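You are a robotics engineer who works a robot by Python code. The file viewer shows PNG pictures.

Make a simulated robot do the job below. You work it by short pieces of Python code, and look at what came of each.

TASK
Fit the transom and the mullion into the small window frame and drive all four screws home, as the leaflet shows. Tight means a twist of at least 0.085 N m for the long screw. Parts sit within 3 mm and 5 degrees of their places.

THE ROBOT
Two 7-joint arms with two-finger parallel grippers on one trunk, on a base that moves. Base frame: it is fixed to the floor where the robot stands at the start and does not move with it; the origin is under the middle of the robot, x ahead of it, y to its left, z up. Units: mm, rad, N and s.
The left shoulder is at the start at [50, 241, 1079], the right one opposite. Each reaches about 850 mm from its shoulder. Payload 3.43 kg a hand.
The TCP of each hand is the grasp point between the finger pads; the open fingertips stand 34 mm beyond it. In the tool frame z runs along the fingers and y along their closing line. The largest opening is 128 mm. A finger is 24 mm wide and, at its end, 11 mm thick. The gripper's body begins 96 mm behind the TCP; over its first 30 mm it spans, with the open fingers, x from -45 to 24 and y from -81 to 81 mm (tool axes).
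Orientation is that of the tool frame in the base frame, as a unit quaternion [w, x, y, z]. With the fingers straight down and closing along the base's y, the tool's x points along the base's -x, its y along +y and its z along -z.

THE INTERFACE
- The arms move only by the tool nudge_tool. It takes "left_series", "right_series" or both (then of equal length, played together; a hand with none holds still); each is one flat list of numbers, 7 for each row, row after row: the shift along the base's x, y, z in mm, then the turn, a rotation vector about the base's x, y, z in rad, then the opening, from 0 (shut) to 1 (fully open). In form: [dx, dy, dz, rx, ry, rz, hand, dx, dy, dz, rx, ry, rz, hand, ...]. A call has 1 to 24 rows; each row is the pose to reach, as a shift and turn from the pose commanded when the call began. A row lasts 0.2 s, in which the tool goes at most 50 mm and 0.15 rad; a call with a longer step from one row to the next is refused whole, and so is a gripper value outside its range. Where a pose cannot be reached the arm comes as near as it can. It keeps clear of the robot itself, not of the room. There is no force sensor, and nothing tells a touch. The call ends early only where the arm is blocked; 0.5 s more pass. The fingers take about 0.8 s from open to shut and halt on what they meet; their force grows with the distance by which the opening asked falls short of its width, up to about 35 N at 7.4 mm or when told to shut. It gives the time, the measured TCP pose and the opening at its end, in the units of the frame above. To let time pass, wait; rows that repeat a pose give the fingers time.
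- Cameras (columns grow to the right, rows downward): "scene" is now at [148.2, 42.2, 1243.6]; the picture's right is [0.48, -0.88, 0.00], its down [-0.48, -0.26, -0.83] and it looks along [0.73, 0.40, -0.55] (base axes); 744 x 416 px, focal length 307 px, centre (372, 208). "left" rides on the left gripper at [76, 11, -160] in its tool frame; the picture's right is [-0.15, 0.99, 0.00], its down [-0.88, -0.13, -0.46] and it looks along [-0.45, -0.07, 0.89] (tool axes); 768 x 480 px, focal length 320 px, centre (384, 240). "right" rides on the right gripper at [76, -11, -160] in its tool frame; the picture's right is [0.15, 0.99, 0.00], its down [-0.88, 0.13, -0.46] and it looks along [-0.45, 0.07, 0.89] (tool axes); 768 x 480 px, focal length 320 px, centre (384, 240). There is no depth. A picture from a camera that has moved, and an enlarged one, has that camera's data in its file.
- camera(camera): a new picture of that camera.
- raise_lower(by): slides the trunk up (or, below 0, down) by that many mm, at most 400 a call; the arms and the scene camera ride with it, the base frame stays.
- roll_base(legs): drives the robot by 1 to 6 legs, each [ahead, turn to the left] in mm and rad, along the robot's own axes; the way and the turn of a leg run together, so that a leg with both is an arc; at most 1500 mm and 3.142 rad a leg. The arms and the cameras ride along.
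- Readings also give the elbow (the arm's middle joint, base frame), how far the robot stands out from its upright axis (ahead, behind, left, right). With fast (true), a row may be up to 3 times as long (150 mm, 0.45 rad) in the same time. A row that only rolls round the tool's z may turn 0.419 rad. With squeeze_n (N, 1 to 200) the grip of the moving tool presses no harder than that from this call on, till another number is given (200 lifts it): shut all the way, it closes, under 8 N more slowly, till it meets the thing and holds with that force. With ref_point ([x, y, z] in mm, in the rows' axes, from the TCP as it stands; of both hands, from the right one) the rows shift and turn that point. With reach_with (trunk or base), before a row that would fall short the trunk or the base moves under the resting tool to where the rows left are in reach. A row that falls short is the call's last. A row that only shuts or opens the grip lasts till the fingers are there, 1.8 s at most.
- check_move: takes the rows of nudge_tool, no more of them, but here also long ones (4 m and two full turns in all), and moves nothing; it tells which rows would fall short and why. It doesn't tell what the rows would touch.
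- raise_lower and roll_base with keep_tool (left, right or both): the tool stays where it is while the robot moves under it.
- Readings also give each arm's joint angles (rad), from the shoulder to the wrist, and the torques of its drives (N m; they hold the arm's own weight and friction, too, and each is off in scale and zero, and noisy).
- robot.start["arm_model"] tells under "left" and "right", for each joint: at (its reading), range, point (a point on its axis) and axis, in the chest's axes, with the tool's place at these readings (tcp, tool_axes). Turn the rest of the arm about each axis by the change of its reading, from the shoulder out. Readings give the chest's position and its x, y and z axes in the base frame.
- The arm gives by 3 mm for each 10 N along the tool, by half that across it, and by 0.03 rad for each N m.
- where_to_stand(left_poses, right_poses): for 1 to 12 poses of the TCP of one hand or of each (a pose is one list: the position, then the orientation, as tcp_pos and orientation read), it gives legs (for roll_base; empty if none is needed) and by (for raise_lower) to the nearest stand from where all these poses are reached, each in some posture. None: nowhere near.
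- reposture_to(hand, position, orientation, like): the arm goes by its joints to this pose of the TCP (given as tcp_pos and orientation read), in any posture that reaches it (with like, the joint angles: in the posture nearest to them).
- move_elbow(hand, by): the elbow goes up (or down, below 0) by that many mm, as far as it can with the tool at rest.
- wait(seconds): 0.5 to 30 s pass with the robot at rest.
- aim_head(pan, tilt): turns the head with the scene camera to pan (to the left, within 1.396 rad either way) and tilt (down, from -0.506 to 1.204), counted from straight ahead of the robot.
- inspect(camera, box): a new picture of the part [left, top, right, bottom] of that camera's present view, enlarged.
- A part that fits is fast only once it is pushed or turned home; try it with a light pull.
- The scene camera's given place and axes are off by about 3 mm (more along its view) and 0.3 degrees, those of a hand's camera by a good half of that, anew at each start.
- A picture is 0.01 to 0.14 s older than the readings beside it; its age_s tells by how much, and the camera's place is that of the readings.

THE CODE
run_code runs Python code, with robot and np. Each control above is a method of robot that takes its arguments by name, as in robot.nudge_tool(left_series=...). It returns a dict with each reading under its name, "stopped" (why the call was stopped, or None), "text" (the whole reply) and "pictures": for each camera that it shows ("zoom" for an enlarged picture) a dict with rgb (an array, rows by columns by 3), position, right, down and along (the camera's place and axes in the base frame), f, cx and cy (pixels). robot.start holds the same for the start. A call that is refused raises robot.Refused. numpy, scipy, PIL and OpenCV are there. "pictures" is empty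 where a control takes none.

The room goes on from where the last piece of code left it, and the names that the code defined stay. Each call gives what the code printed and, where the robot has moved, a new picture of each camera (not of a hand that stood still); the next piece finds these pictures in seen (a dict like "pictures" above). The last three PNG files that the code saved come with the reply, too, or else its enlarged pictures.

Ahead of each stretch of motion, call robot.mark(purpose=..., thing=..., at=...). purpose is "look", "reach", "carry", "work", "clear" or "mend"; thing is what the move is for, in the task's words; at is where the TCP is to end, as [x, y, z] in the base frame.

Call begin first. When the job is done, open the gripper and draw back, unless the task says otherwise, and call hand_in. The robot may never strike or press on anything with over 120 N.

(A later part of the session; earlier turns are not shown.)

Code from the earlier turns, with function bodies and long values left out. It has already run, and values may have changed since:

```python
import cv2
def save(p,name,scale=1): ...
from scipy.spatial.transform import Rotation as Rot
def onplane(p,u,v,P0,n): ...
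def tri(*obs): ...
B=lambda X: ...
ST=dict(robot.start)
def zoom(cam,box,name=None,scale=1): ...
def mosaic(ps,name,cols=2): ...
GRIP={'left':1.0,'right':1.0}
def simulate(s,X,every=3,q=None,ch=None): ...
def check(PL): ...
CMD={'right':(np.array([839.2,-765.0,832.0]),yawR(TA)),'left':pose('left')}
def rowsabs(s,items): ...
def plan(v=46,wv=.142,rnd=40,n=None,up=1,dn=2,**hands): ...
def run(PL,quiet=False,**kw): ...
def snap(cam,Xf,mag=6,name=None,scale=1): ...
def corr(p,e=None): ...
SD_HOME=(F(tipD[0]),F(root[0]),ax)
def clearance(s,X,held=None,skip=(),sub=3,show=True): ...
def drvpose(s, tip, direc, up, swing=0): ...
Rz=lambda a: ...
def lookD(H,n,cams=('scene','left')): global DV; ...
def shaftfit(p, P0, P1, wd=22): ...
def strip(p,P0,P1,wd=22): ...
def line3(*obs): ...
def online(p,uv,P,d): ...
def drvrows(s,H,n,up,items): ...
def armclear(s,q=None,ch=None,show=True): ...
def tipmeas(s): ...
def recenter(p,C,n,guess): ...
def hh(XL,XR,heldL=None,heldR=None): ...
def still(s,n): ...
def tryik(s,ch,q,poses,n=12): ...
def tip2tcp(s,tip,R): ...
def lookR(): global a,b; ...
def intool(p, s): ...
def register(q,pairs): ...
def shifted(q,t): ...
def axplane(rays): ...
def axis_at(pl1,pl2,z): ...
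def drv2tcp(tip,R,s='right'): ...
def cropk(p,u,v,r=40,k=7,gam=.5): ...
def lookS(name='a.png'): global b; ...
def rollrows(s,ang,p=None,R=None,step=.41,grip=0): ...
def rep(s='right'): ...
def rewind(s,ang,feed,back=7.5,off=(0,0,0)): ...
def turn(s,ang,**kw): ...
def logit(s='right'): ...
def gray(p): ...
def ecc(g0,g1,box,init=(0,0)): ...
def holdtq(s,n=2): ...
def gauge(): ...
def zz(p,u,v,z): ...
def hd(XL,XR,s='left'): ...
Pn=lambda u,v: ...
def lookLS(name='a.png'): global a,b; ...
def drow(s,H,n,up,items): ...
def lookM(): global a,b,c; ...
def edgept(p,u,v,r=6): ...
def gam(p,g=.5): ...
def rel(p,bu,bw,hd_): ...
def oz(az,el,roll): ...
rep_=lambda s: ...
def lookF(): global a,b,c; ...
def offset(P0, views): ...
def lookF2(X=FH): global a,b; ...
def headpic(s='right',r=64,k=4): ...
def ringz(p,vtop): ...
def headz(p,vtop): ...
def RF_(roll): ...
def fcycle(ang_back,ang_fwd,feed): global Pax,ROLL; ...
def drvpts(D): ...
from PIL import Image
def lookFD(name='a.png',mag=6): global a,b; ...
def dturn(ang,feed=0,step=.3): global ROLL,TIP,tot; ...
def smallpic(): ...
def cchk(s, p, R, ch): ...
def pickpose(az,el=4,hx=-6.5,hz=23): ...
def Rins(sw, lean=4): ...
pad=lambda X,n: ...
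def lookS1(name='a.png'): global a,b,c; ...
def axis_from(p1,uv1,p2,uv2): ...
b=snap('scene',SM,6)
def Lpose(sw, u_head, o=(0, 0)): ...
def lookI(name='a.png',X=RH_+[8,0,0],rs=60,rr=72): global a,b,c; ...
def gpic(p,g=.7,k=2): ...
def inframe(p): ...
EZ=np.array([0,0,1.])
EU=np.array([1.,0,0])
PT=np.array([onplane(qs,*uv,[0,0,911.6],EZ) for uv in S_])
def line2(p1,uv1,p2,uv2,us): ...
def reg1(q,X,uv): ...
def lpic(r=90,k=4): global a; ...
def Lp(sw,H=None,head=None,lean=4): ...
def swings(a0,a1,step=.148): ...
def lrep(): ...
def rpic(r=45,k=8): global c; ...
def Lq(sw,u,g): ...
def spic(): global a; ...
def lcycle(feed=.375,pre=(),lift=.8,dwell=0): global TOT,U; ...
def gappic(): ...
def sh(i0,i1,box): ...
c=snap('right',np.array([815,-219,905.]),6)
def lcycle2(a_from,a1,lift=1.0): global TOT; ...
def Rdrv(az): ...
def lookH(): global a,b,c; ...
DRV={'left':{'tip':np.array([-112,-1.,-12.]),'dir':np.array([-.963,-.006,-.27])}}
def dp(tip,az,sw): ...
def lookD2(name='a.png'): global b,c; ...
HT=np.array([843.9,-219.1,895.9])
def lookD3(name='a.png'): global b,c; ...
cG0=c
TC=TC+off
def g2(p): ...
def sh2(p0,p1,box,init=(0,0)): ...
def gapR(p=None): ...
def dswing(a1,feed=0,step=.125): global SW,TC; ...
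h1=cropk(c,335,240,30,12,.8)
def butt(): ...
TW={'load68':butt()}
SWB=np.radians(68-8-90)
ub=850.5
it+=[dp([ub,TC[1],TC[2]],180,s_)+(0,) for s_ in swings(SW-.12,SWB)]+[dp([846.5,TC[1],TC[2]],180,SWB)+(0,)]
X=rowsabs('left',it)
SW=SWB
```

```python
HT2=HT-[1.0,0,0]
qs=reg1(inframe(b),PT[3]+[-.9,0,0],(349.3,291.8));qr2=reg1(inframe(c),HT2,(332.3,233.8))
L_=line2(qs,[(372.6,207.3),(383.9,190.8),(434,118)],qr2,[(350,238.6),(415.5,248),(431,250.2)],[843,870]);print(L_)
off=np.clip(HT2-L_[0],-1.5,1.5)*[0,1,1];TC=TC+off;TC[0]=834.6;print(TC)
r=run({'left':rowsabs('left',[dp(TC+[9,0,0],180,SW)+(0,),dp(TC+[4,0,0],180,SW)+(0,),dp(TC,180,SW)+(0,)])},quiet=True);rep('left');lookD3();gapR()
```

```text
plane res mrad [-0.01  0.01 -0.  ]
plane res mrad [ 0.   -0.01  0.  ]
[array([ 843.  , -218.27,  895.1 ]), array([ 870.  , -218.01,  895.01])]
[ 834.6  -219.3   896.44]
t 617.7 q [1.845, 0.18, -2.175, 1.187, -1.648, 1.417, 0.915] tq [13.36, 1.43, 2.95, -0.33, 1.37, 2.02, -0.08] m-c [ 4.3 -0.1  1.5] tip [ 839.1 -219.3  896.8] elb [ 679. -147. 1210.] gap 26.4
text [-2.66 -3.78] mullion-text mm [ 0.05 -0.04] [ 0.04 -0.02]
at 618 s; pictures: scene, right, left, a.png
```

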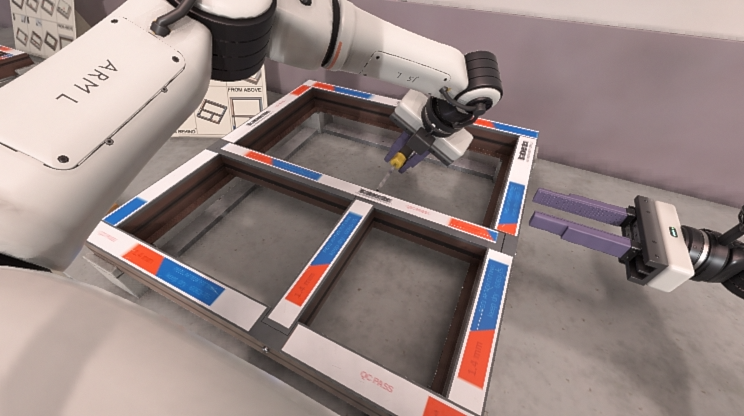

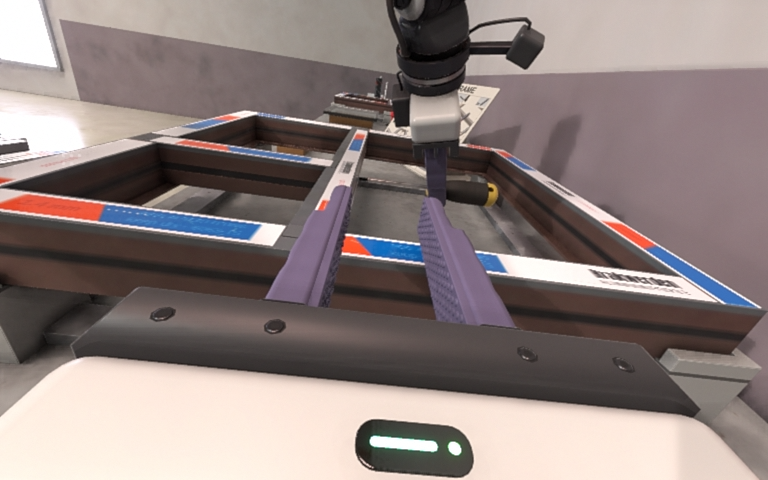

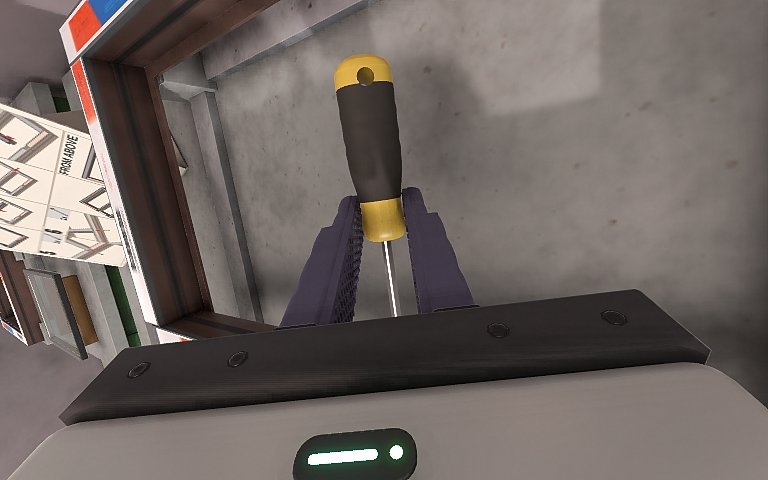

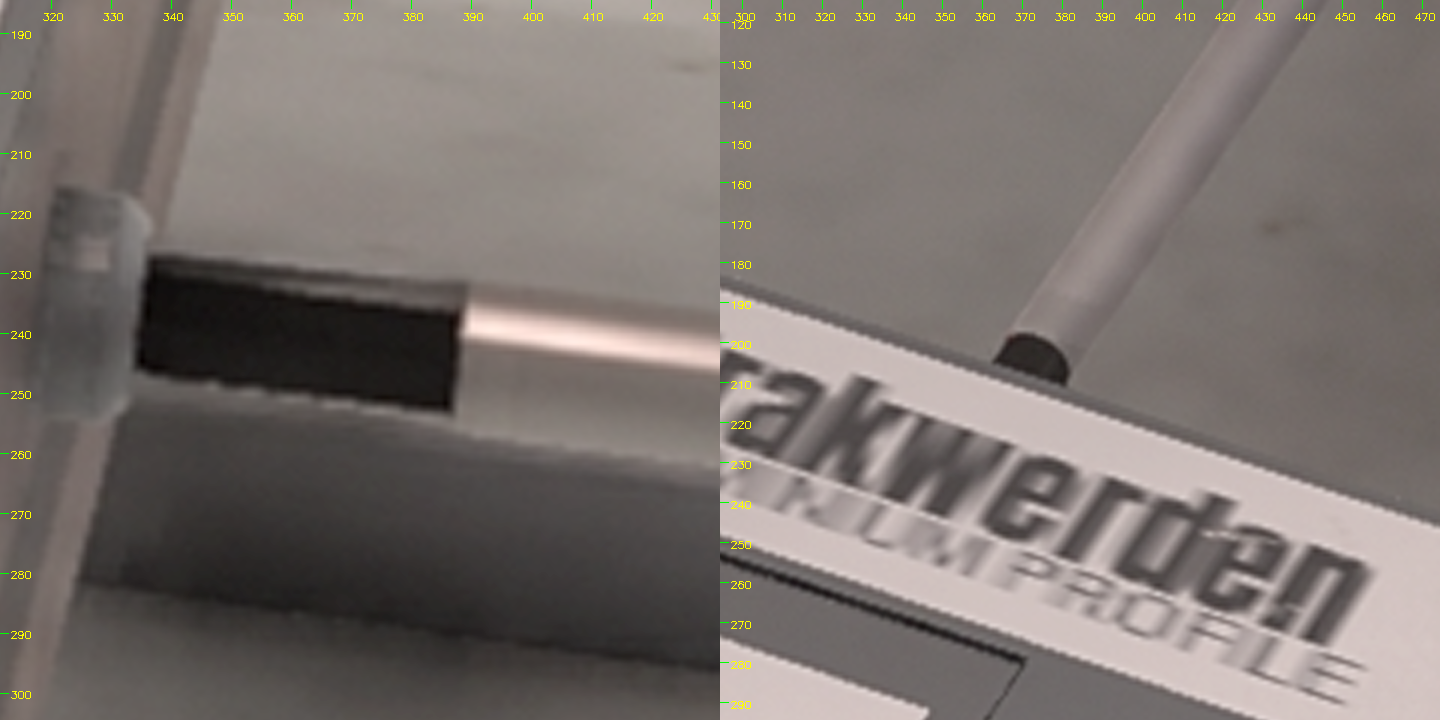

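```python
h1=cropk(c,335,240,30,12,.8)
dswing(np.radians(13),feed=.4);lookD3();gapR()
Image.fromarray(np.hstack([h1,cropk(c,335,240,30,12,.8)])).save('b.png')
```

```text
t 619.4 q [1.756, 0.67, -1.888, 1.33, -1.368, 1.056, 0.654] tq [12.67, -0.84, 5.31, 1.77, 1.82, 1.4, -0.03] m-c [ 4.6  0.4 -0.1] tip [ 839.  -219.3  895.1] elb [ 628.  -10. 1177.] gap 26.4
text [-7.37 -3.19] mullion-text mm [0.07 0.14] [0.04 0.15]
at 619 s; pictures: scene, right, left, a.png, b.png
```

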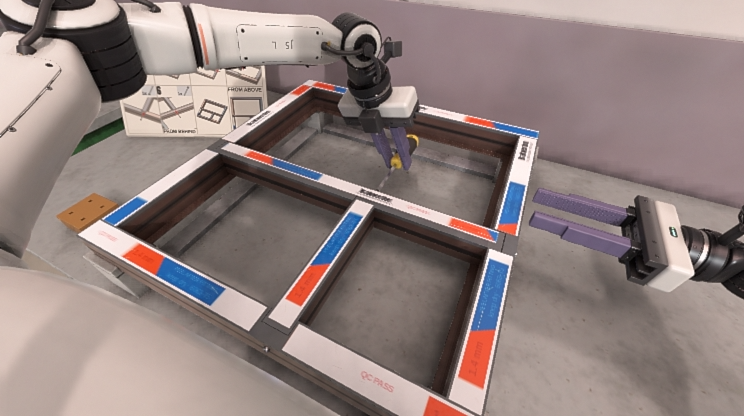

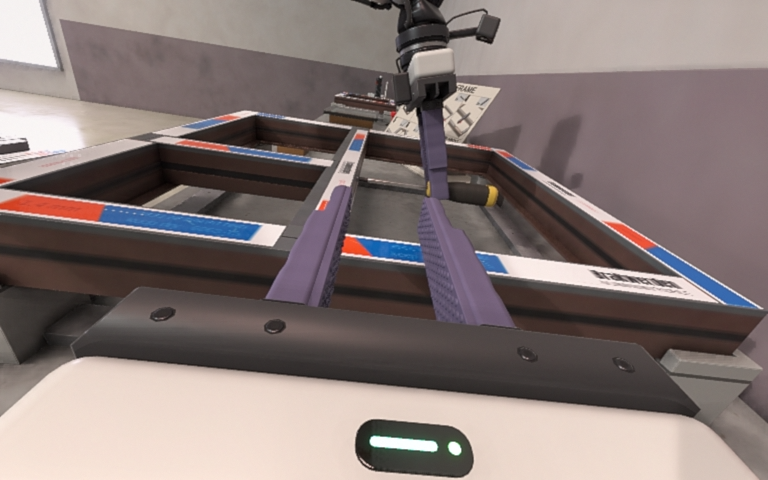

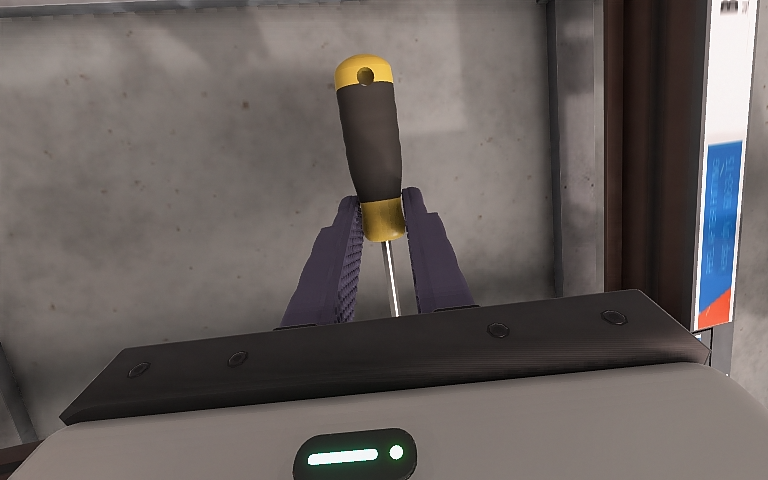

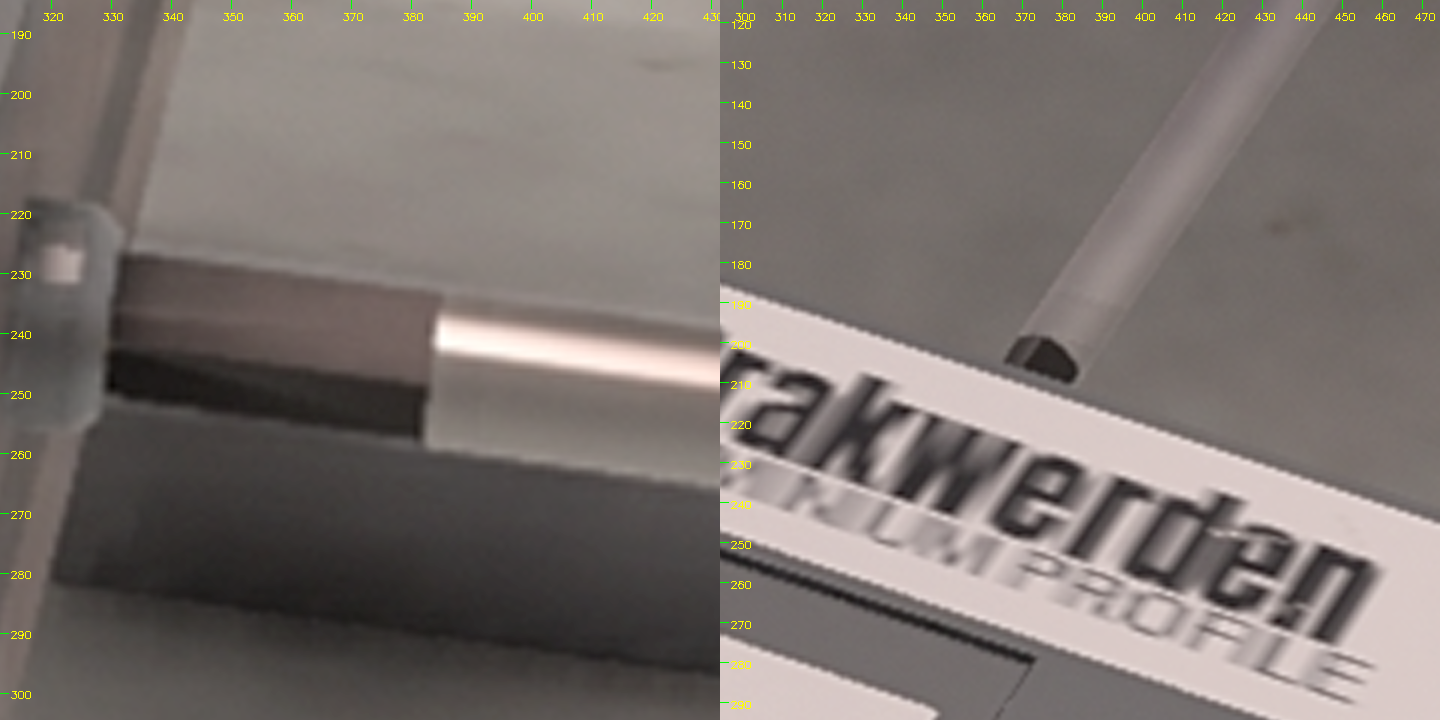

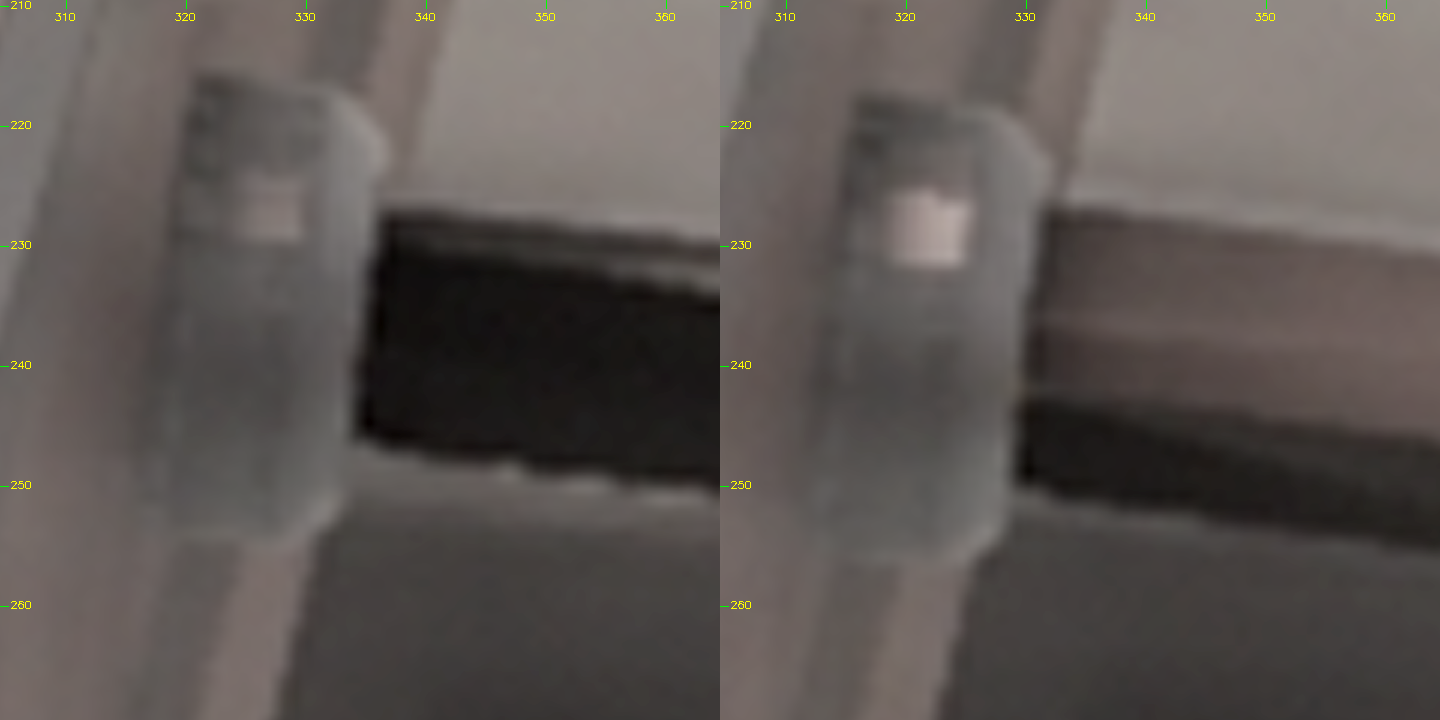

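```python
def dq(grip,az,pitch=0,sw=0):
    d=np.array([np.cos(np.radians(az))*np.cos(np.radians(pitch)),np.sin(np.radians(az))*np.cos(np.radians(pitch)),-np.sin(np.radians(pitch))])
    return drvpose('left',np.array(grip,float)+d*116,d,[0,0,1.],sw)+(0,)
GH=np.array([751.0,-62,799.5])
first=rowsabs('left',[dp(TC+[3,0,0],180,SW-.06)+(0,),dp([844,TC[1],TC[2]],180,SW-.1)+(0,),dp([858,TC[1],TC[2]+2],180,SW-.12)+(0,)])
sv=CMD['left'];CMD['left']=(first[-1,:3],Rot.from_quat(first[-1,3:7]).as_matrix())
XL=plan(v=46,rnd=30,left=[dq([972,-212,975],183),dq([704,-42,975],220),dq([704,-42,822],220,1.5)])['left'];CMD['left']=sv
XL=np.vstack([first,XL]);n=len(XL);print(n)
XR=pad(plan(v=20,right=[(np.array([790,-575,1065.]),oz(72,8,0),60)])['right'],n);PL={'left':XL,'right':XR}
clearance('left',XL,held=drvpts(DRV['left']));sv=CMD['left'];CMD['left']=(XL[2,:3],Rot.from_quat(XL[2,3:7]).as_matrix());clearance('left',XL[3:],held=drvpts(DRV['left']));CMD['left']=sv
clearance('right',XR);hh(XL,XR);q_=simulate('left',XL,3);simulate('right',XR,8);check(PL)
sv=CMD['left'];CMD['left']=(XL[-1,:3],Rot.from_quat(XL[-1,3:7]).as_matrix())
X2=plan(v=25,rnd=12,left=[dq(GH+[0,0,14],183,1.5),dq(GH+[0,0,3],183,1.5)])['left'];clearance('left',X2,held=drvpts(DRV['left']));simulate('left',X2,2,q=q_);CMD['left']=sv
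```

```text
16
left clearance {('held', 'transom'): (-7.8, 0), ('held', 'mullion'): (21.2, 0), ('held', 'frontlip'): (20.2, 14), ('hand', 'table'): (24.4, 15), ('held', 'table'): (21.4, 15)}
left clearance {('held', 'transom'): (14.7, 0), ('held', 'frontlip'): (20.2, 11), ('hand', 'table'): (24.4, 12), ('held', 'table'): (21.4, 12)}
right clearance {}
hand-hand (201.1, 0)
2 [ 969. -217.  916.] [ 1.77  0.54 -1.92  1.2  -1.4   1.13  0.65] 0.0 elb [ 651.  -41. 1186.]
5 [ 927. -187.  993.] [ 1.98  0.63 -1.96  1.4  -1.43  1.32  0.89] 0.0 elb [ 623.  -19. 1236.]
8 [ 811. -115.  993.] [ 2.17  1.   -2.05  1.91 -1.52  1.43  1.28] 0.0 elb [ 536.   65. 1234.]
11 [702. -46. 976.] [ 2.31  1.41 -2.11  2.25 -1.64  1.63  1.5 ] 0.0 elb [ 434.  117. 1175.]
14 [700. -45. 855.] [ 2.06  1.41 -2.32  2.28 -1.99  1.33  1.64] 0.0 elb [ 443.  117. 1157.]
15 [700. -46. 840.] [ 2.02  1.39 -2.34  2.27 -2.03  1.29  1.66] 0.0 elb [ 448.  116. 1157.]
7 [ 799. -567. 1052.] [ 0.63  1.13 -0.61  1.94 -0.7   0.75 -1.16] 0.0 elb [ 480. -944. 1032.]
15 [ 790. -575. 1065.] [ 0.61  1.21 -0.58  2.01 -0.69  0.7  -1.12] 0.0 elb [ 466. -955. 1050.]
every row is in reach
left clearance {('hand', 'table'): (4.9, 6), ('held', 'table'): (1.9, 6), ('held', 'transom'): (18.1, 2)}
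1 [713. -50. 838.] [ 2.02  1.39 -2.35  2.24 -2.02  1.21  1.46] 0.0 elb [ 449.  116. 1157.]
3 [731. -57. 834.] [ 2.02  1.37 -2.35  2.19 -1.99  1.11  1.18] 0.0 elb [ 453.  115. 1159.]
5 [745. -62. 828.] [ 2.01  1.34 -2.36  2.13 -1.94  1.02  0.93] 0.0 elb [ 460.  112. 1161.]
6 [746. -62. 820.] [ 1.99  1.33 -2.37  2.12 -1.95  1.    0.94] 0.0 elb [ 463.  112. 1161.]
at 619 s; pictures: scene
```

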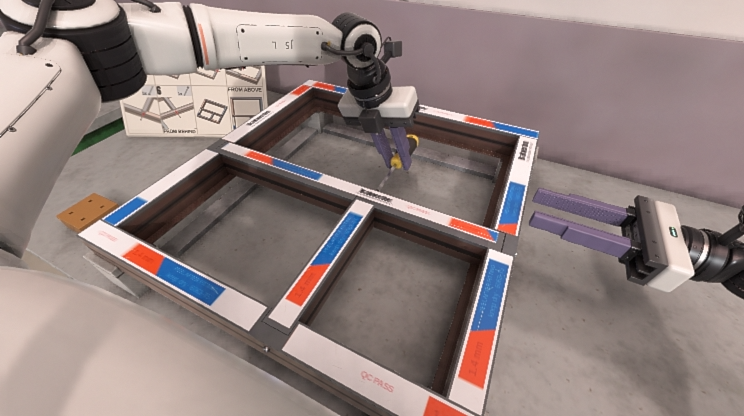

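```python
sv=CMD['left'];CMD['left']=(first[-1,:3],Rot.from_quat(first[-1,3:7]).as_matrix())
XA=plan(v=44,rnd=24,dn=1,left=[dq([972,-212,980],183),dq([704,-42,990],220),dq([704,-42,822],220,1.5)])['left']
CMD['left']=(XA[-1,:3],Rot.from_quat(XA[-1,3:7]).as_matrix())
X2=plan(v=25,rnd=12,left=[dq(GH+[0,0,14],183,1.5),dq(GH+[0,0,5],183,1.5)])['left']
CMD['left']=(XA[3,:3],Rot.from_quat(XA[3,3:7]).as_matrix());clearance('left',np.vstack([XA[4:],X2]),held=drvpts(DRV['left']));CMD['left']=sv
XL=np.vstack([first,XA,X2]);n=len(XL);print(n);XR=pad(XR[:12],n) if np.allclose(XR[11],XR[-1]) else pad(XR,n);PL={'left':XL,'right':XR}
robot.mark(purpose='carry',thing='screwdriver back to its place',at=B(XL[-1,:3]).tolist())
r=run(PL);print(tipmeas('left'))
b=snap('scene',np.array([730,-62,795.]),4,'b.png');a=zoom('left',[280,30,500,330]);save(a,'a.png',1.5)
```

```text
left clearance {('held', 'transom'): (18.2, 12), ('held', 'frontlip'): (20.2, 8), ('hand', 'table'): (6.9, 16), ('held', 'table'): (3.9, 16)}
24
t 625.1 stopped None base [ 330.27 -429.04    0.  ] chest z 1136.7 out [509.0, 280.0, 608.0, 598.0]
left tcp [744.85 -62.91 823.2 ] z [0.291, 0.019, -0.957] x [0.955, 0.057, 0.291] gap 26.4 elb [ 457.42  112.28 1151.4 ]
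   q [1.861, 1.365, -2.203, 2.121, -1.955, 1.054, 0.92] tq [7.94, -2.74, 5.79, 0.33, -0.19, -0.17, -0.04]
right tcp [ 789.63 -574.85 1066.4 ] z [0.305, 0.942, -0.14] x [0.043, 0.133, 0.99] gap 59.3 elb [ 470.36 -954.53 1053.7 ]
   q [0.639, 1.211, -0.606, 2.005, -0.682, 0.7, -1.114] tq [9.16, 4.97, 6.73, 1.42, 0.59, -0.65, -0.09]
  > left joints allow a turn about the tool's z of: [3.84, -2.094]
  > right joints allow a turn about the tool's z of: [4.538, -2.269]
left meas-cmd [-0.88 -0.5   0.72] [ 4.01 -0.94  0.82]
right meas-cmd [-0.37  0.15  1.4 ] [-0.43  0.03  1.23]
[634.35 -68.58 802.06]
at 625 s; pictures: scene, right, left, b.png, a.png
```

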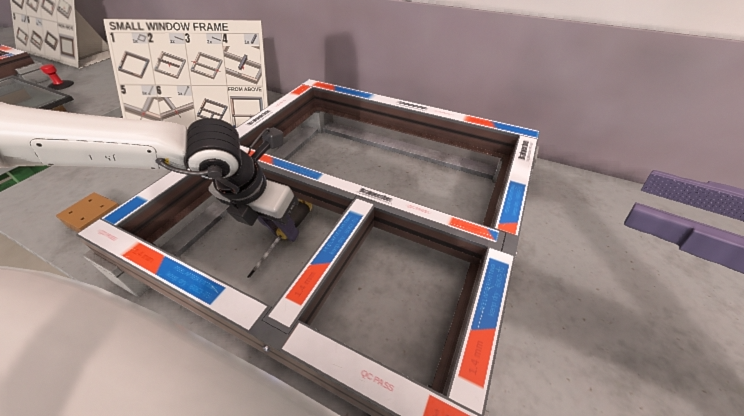

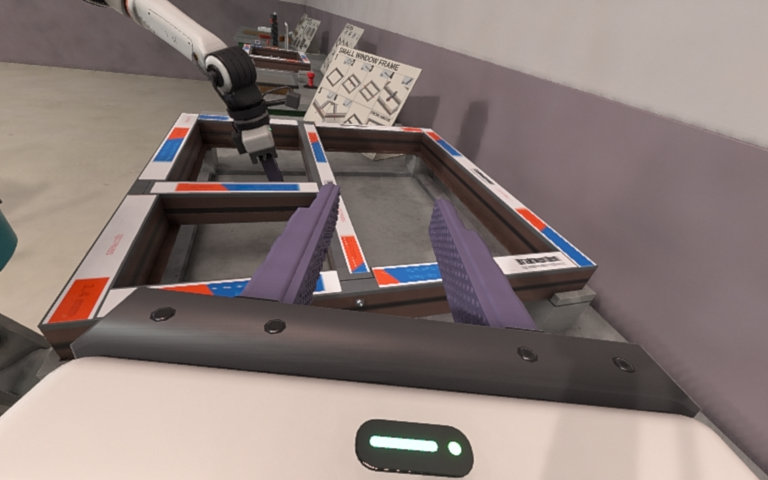

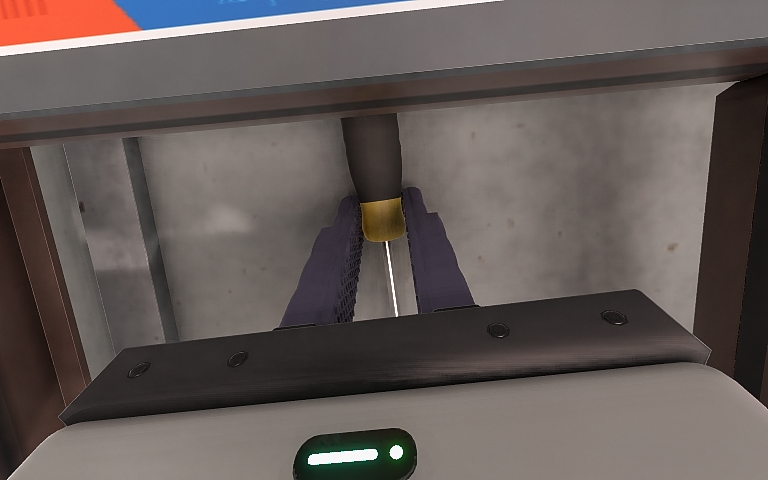

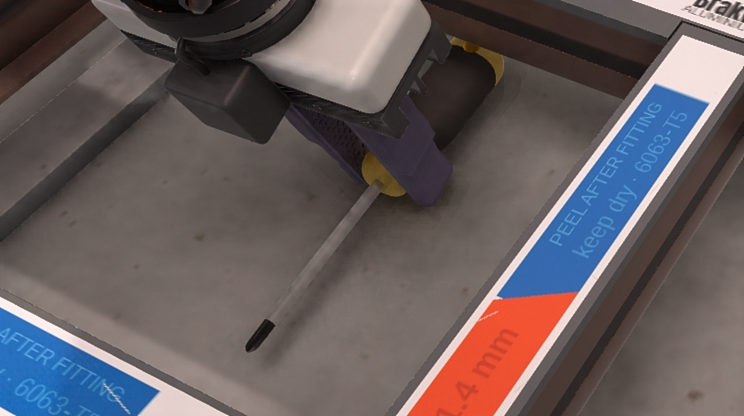

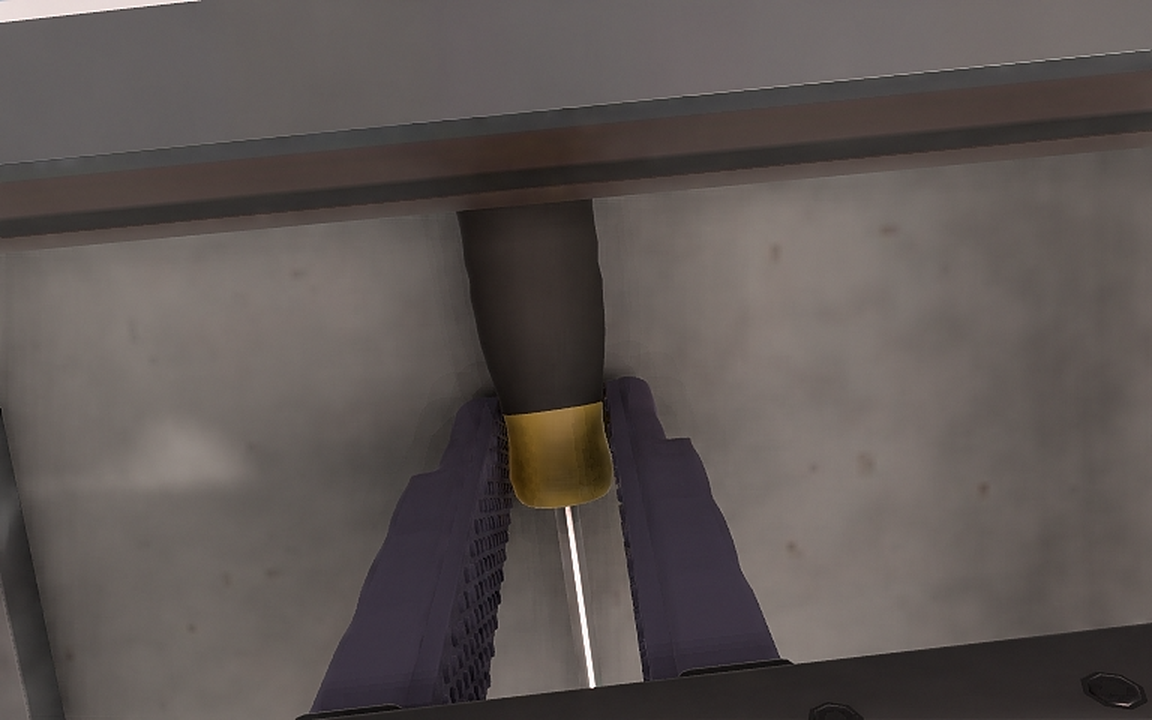

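```python
print('tip by scene',tri((corr(b),247,350),(corr(b),247,350))[0] if False else onplane(inframe(b),247,350,[634.8,0,0],EU),onplane(inframe(b),247,350,[0,-68.5,0],np.array([0,1.,0])))
tq0=np.array(ST['left_joint torques'])
r=run({'left':rowsabs('left',[dq(GH+[.5,0,1.5],183,2),dq(GH+[1,0,-1.5],183,2.5)])},quiet=True);rep('left');print(np.array(ST['left_joint torques'])-tq0)
b=snap('scene',np.array([730,-62,795.]),4,'b.png');a=zoom('left',[280,30,500,330]);save(a,'a.png',1.5)
```

```text
tip by scene [634.8  -70.41 806.92] [635.78 -68.5  804.11]
t 625.9 q [1.836, 1.365, -2.21, 2.124, -2.0, 1.023, 0.944] tq [7.23, -1.62, 5.4, 0.86, -0.29, -0.28, 0.02] m-c [-0.4 -0.8  0.5] tip [635.9 -68.7 793.2] elb [ 458.  113. 1144.] gap 26.4
[-0.71  1.12 -0.39  0.53 -0.1  -0.11  0.06]
at 626 s; pictures: scene, left, b.png, a.png
```

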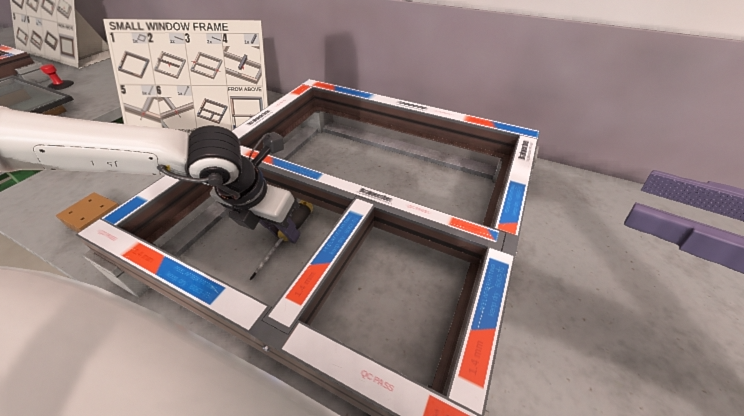

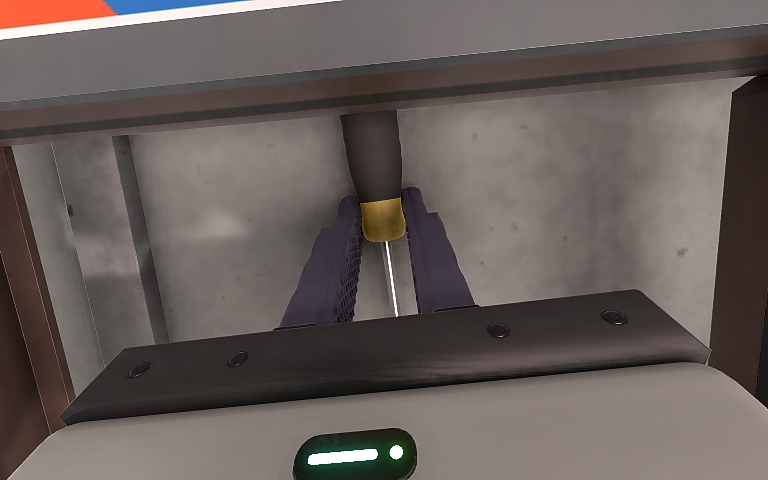

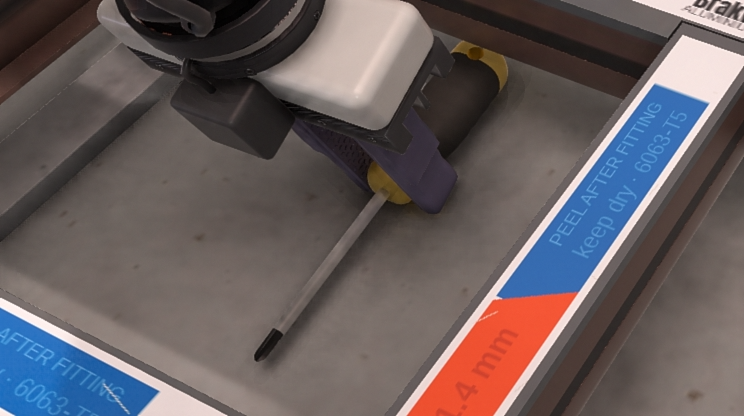

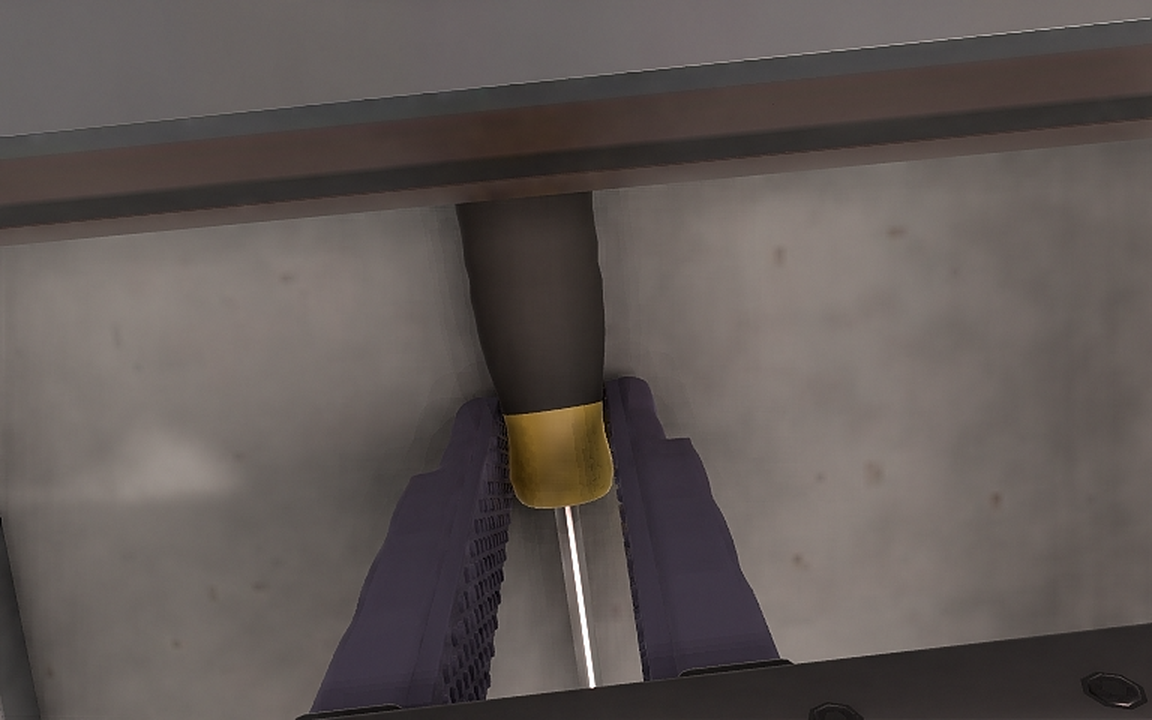

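```python
pD,RD,_=dq(GH+[1,0,-3],183,3.2)
first=rowsabs('left',[(pD,RD,0),(pD,RD,44)])
sv=CMD['left'];gs_=GRIP['left'];CMD['left']=(pD,RD);GRIP['left']=44/128
XU=plan(v=42,rnd=25,left=[(pD+[-14,0,150],RD,46),(np.array([715,10,1065.]),Rins(0,-8),70)])['left'];clearance('left',XU);CMD['left']=sv;GRIP['left']=gs_
XL=np.vstack([first,XU]);simulate('left',XL,3);check({'left':XL})
robot.mark(purpose='clear',thing='screwdriver',at=B(XL[-1,:3]).tolist())
r=run({'left':XL});DRV.pop('left')
b=snap('scene',np.array([730,-62,795.]),4,'b.png')
```

```text
left clearance {('hand', 'table'): (4.7, 0)}
2 [744. -62. 833.] [ 1.87  1.4  -2.19  2.15 -1.97  1.06  0.92] 0.0 elb [ 447.  115. 1146.]
5 [734. -62. 942.] [ 2.11  1.48 -2.02  2.22 -1.71  1.38  0.81] 0.0 elb [ 423.  119. 1153.]
8 [ 720.  -11. 1036.] [ 2.28  1.46 -1.88  1.98 -1.44  1.73  0.54] 0.0 elb [ 423.  118. 1167.]
10 [ 715.   10. 1065.] [ 2.32  1.42 -1.85  1.86 -1.39  1.85  0.45] 0.0 elb [ 429.  116. 1176.]
every row is in reach
t 629.4 stopped None base [ 330.27 -429.04    0.  ] chest z 1136.7 out [509.0, 280.0, 605.0, 599.0]
left tcp [ 716.14   12.09 1064.6 ] z [0.143, -0.002, -0.99] x [0.99, -0.001, 0.143] gap 70.2 elb [ 433.54  114.33 1171.5 ]
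   q [2.199, 1.431, -1.726, 1.861, -1.407, 1.862, 0.443] tq [6.19, -5.6, 5.2, -0.73, -0.04, -0.23, -0.02]
right tcp [ 789.6  -574.95 1066.5 ] z [0.305, 0.942, -0.142] x [0.044, 0.135, 0.99] gap 59.3 elb [ 470.36 -954.53 1053.7 ]
   q [0.639, 1.211, -0.606, 2.005, -0.682, 0.7, -1.114] tq [9.17, 5.16, 6.94, 1.35, 0.6, -0.59, -0.15]
  > left joints allow a turn about the tool's z of: [3.316, -2.443]
left meas-cmd [ 1.14  2.09 -0.4 ] [-2.1  -3.55 -1.5 ]
at 629 s; pictures: scene, left, b.png
```

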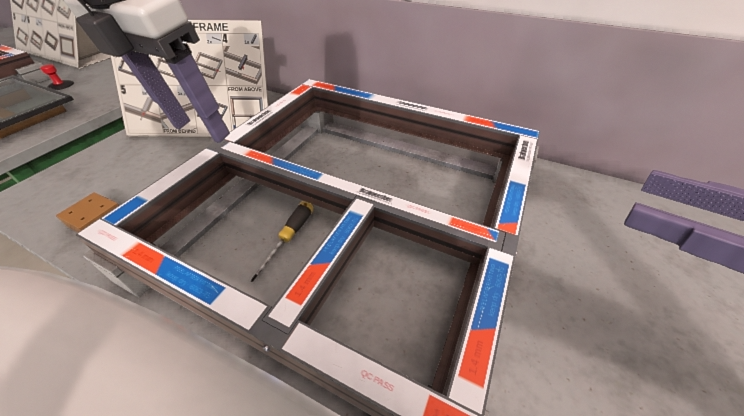

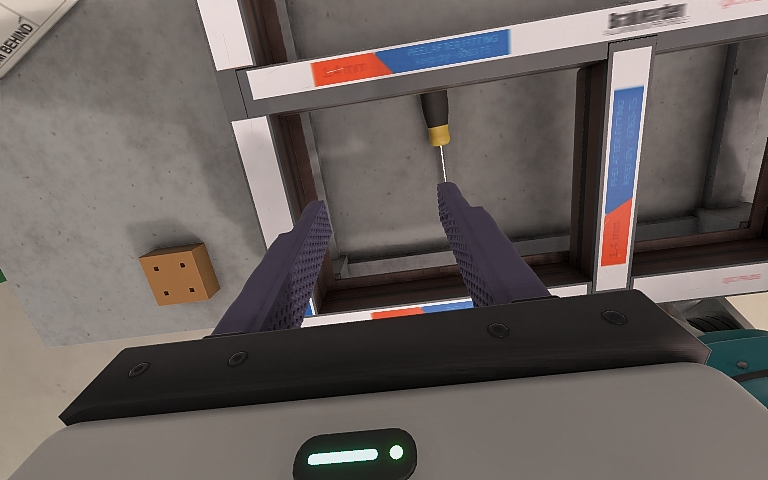

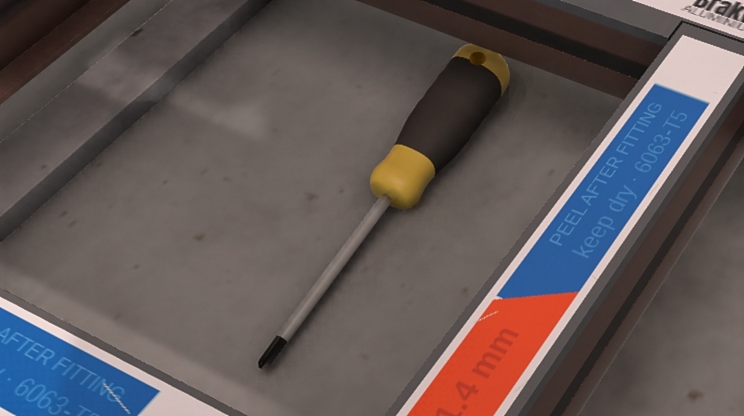

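```python
print('driver tip',onplane(inframe(b),261,366,[0,0,787.8],EZ),SD_HOME[0])
J=[('scene',[555,-219,905]),('scene',[815,-219,911]),('scene',[820,-450,911]),('left',[820,130,911]),('right',[820,-462,900]),('left',[812,-219,911])]
ps=[snap(cm,np.array(X,float),6) for cm,X in J]
ims=[cv2.resize(np.clip(255*(np.asarray(p['rgb'])/255.)**.75,0,255).astype(np.uint8),(744,440)) for p in ps]
Image.fromarray(np.vstack([np.hstack(ims[i:i+2]) for i in(0,2,4)])).save('a.png')
lf=zoom('scene',[95,10,285,145]);save(lf,'c.png',2)
```

```text
driver tip [637.77 -68.79 787.8 ] [636.43 -67.94 787.83]
at 629 s; pictures: a.png, c.png
```

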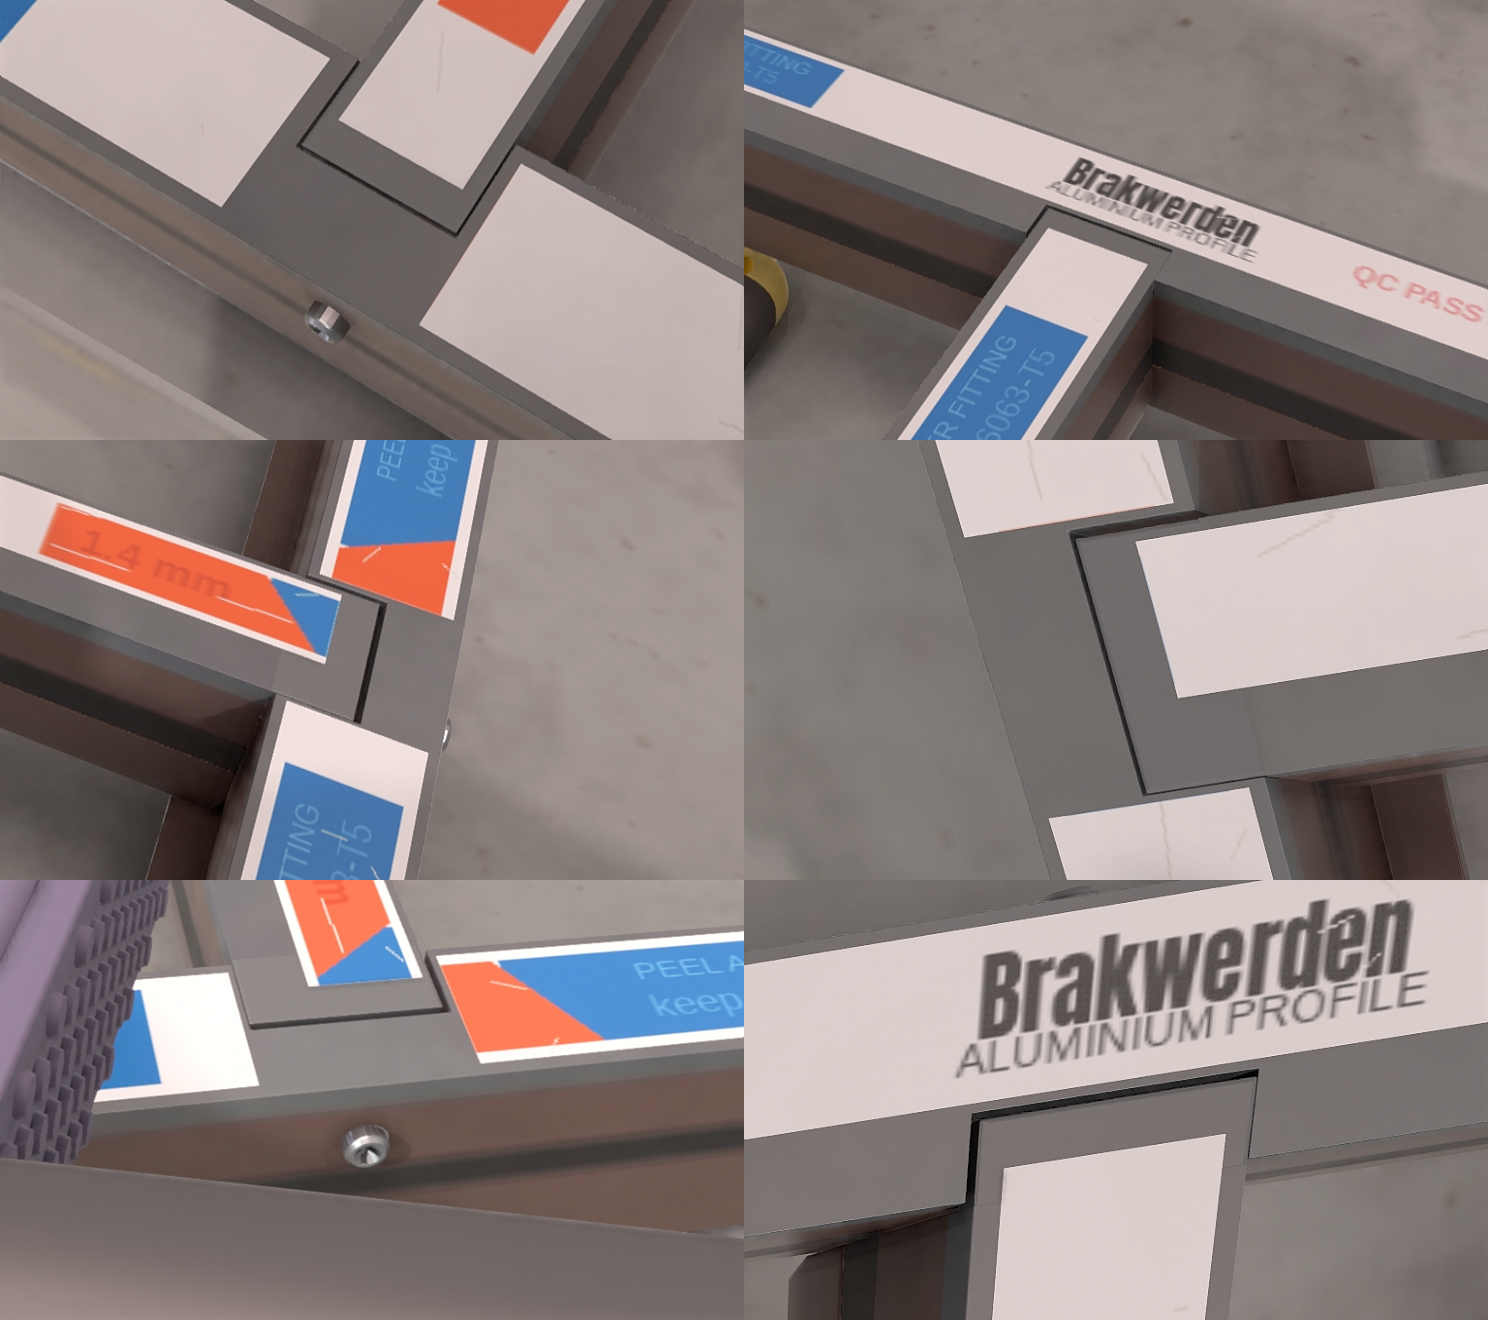

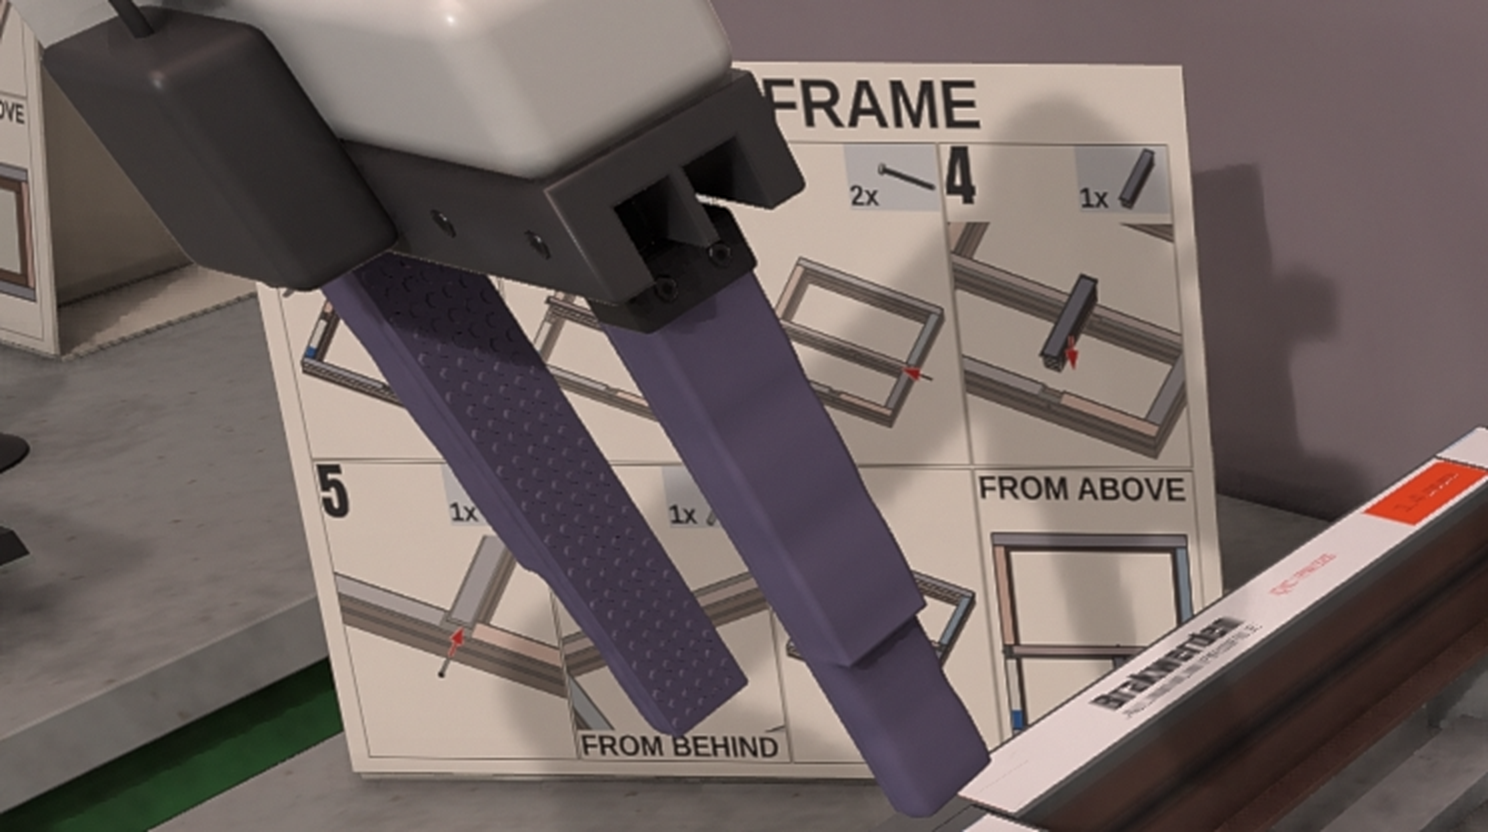

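Request:
hand_in()

```text
Handed in.
```

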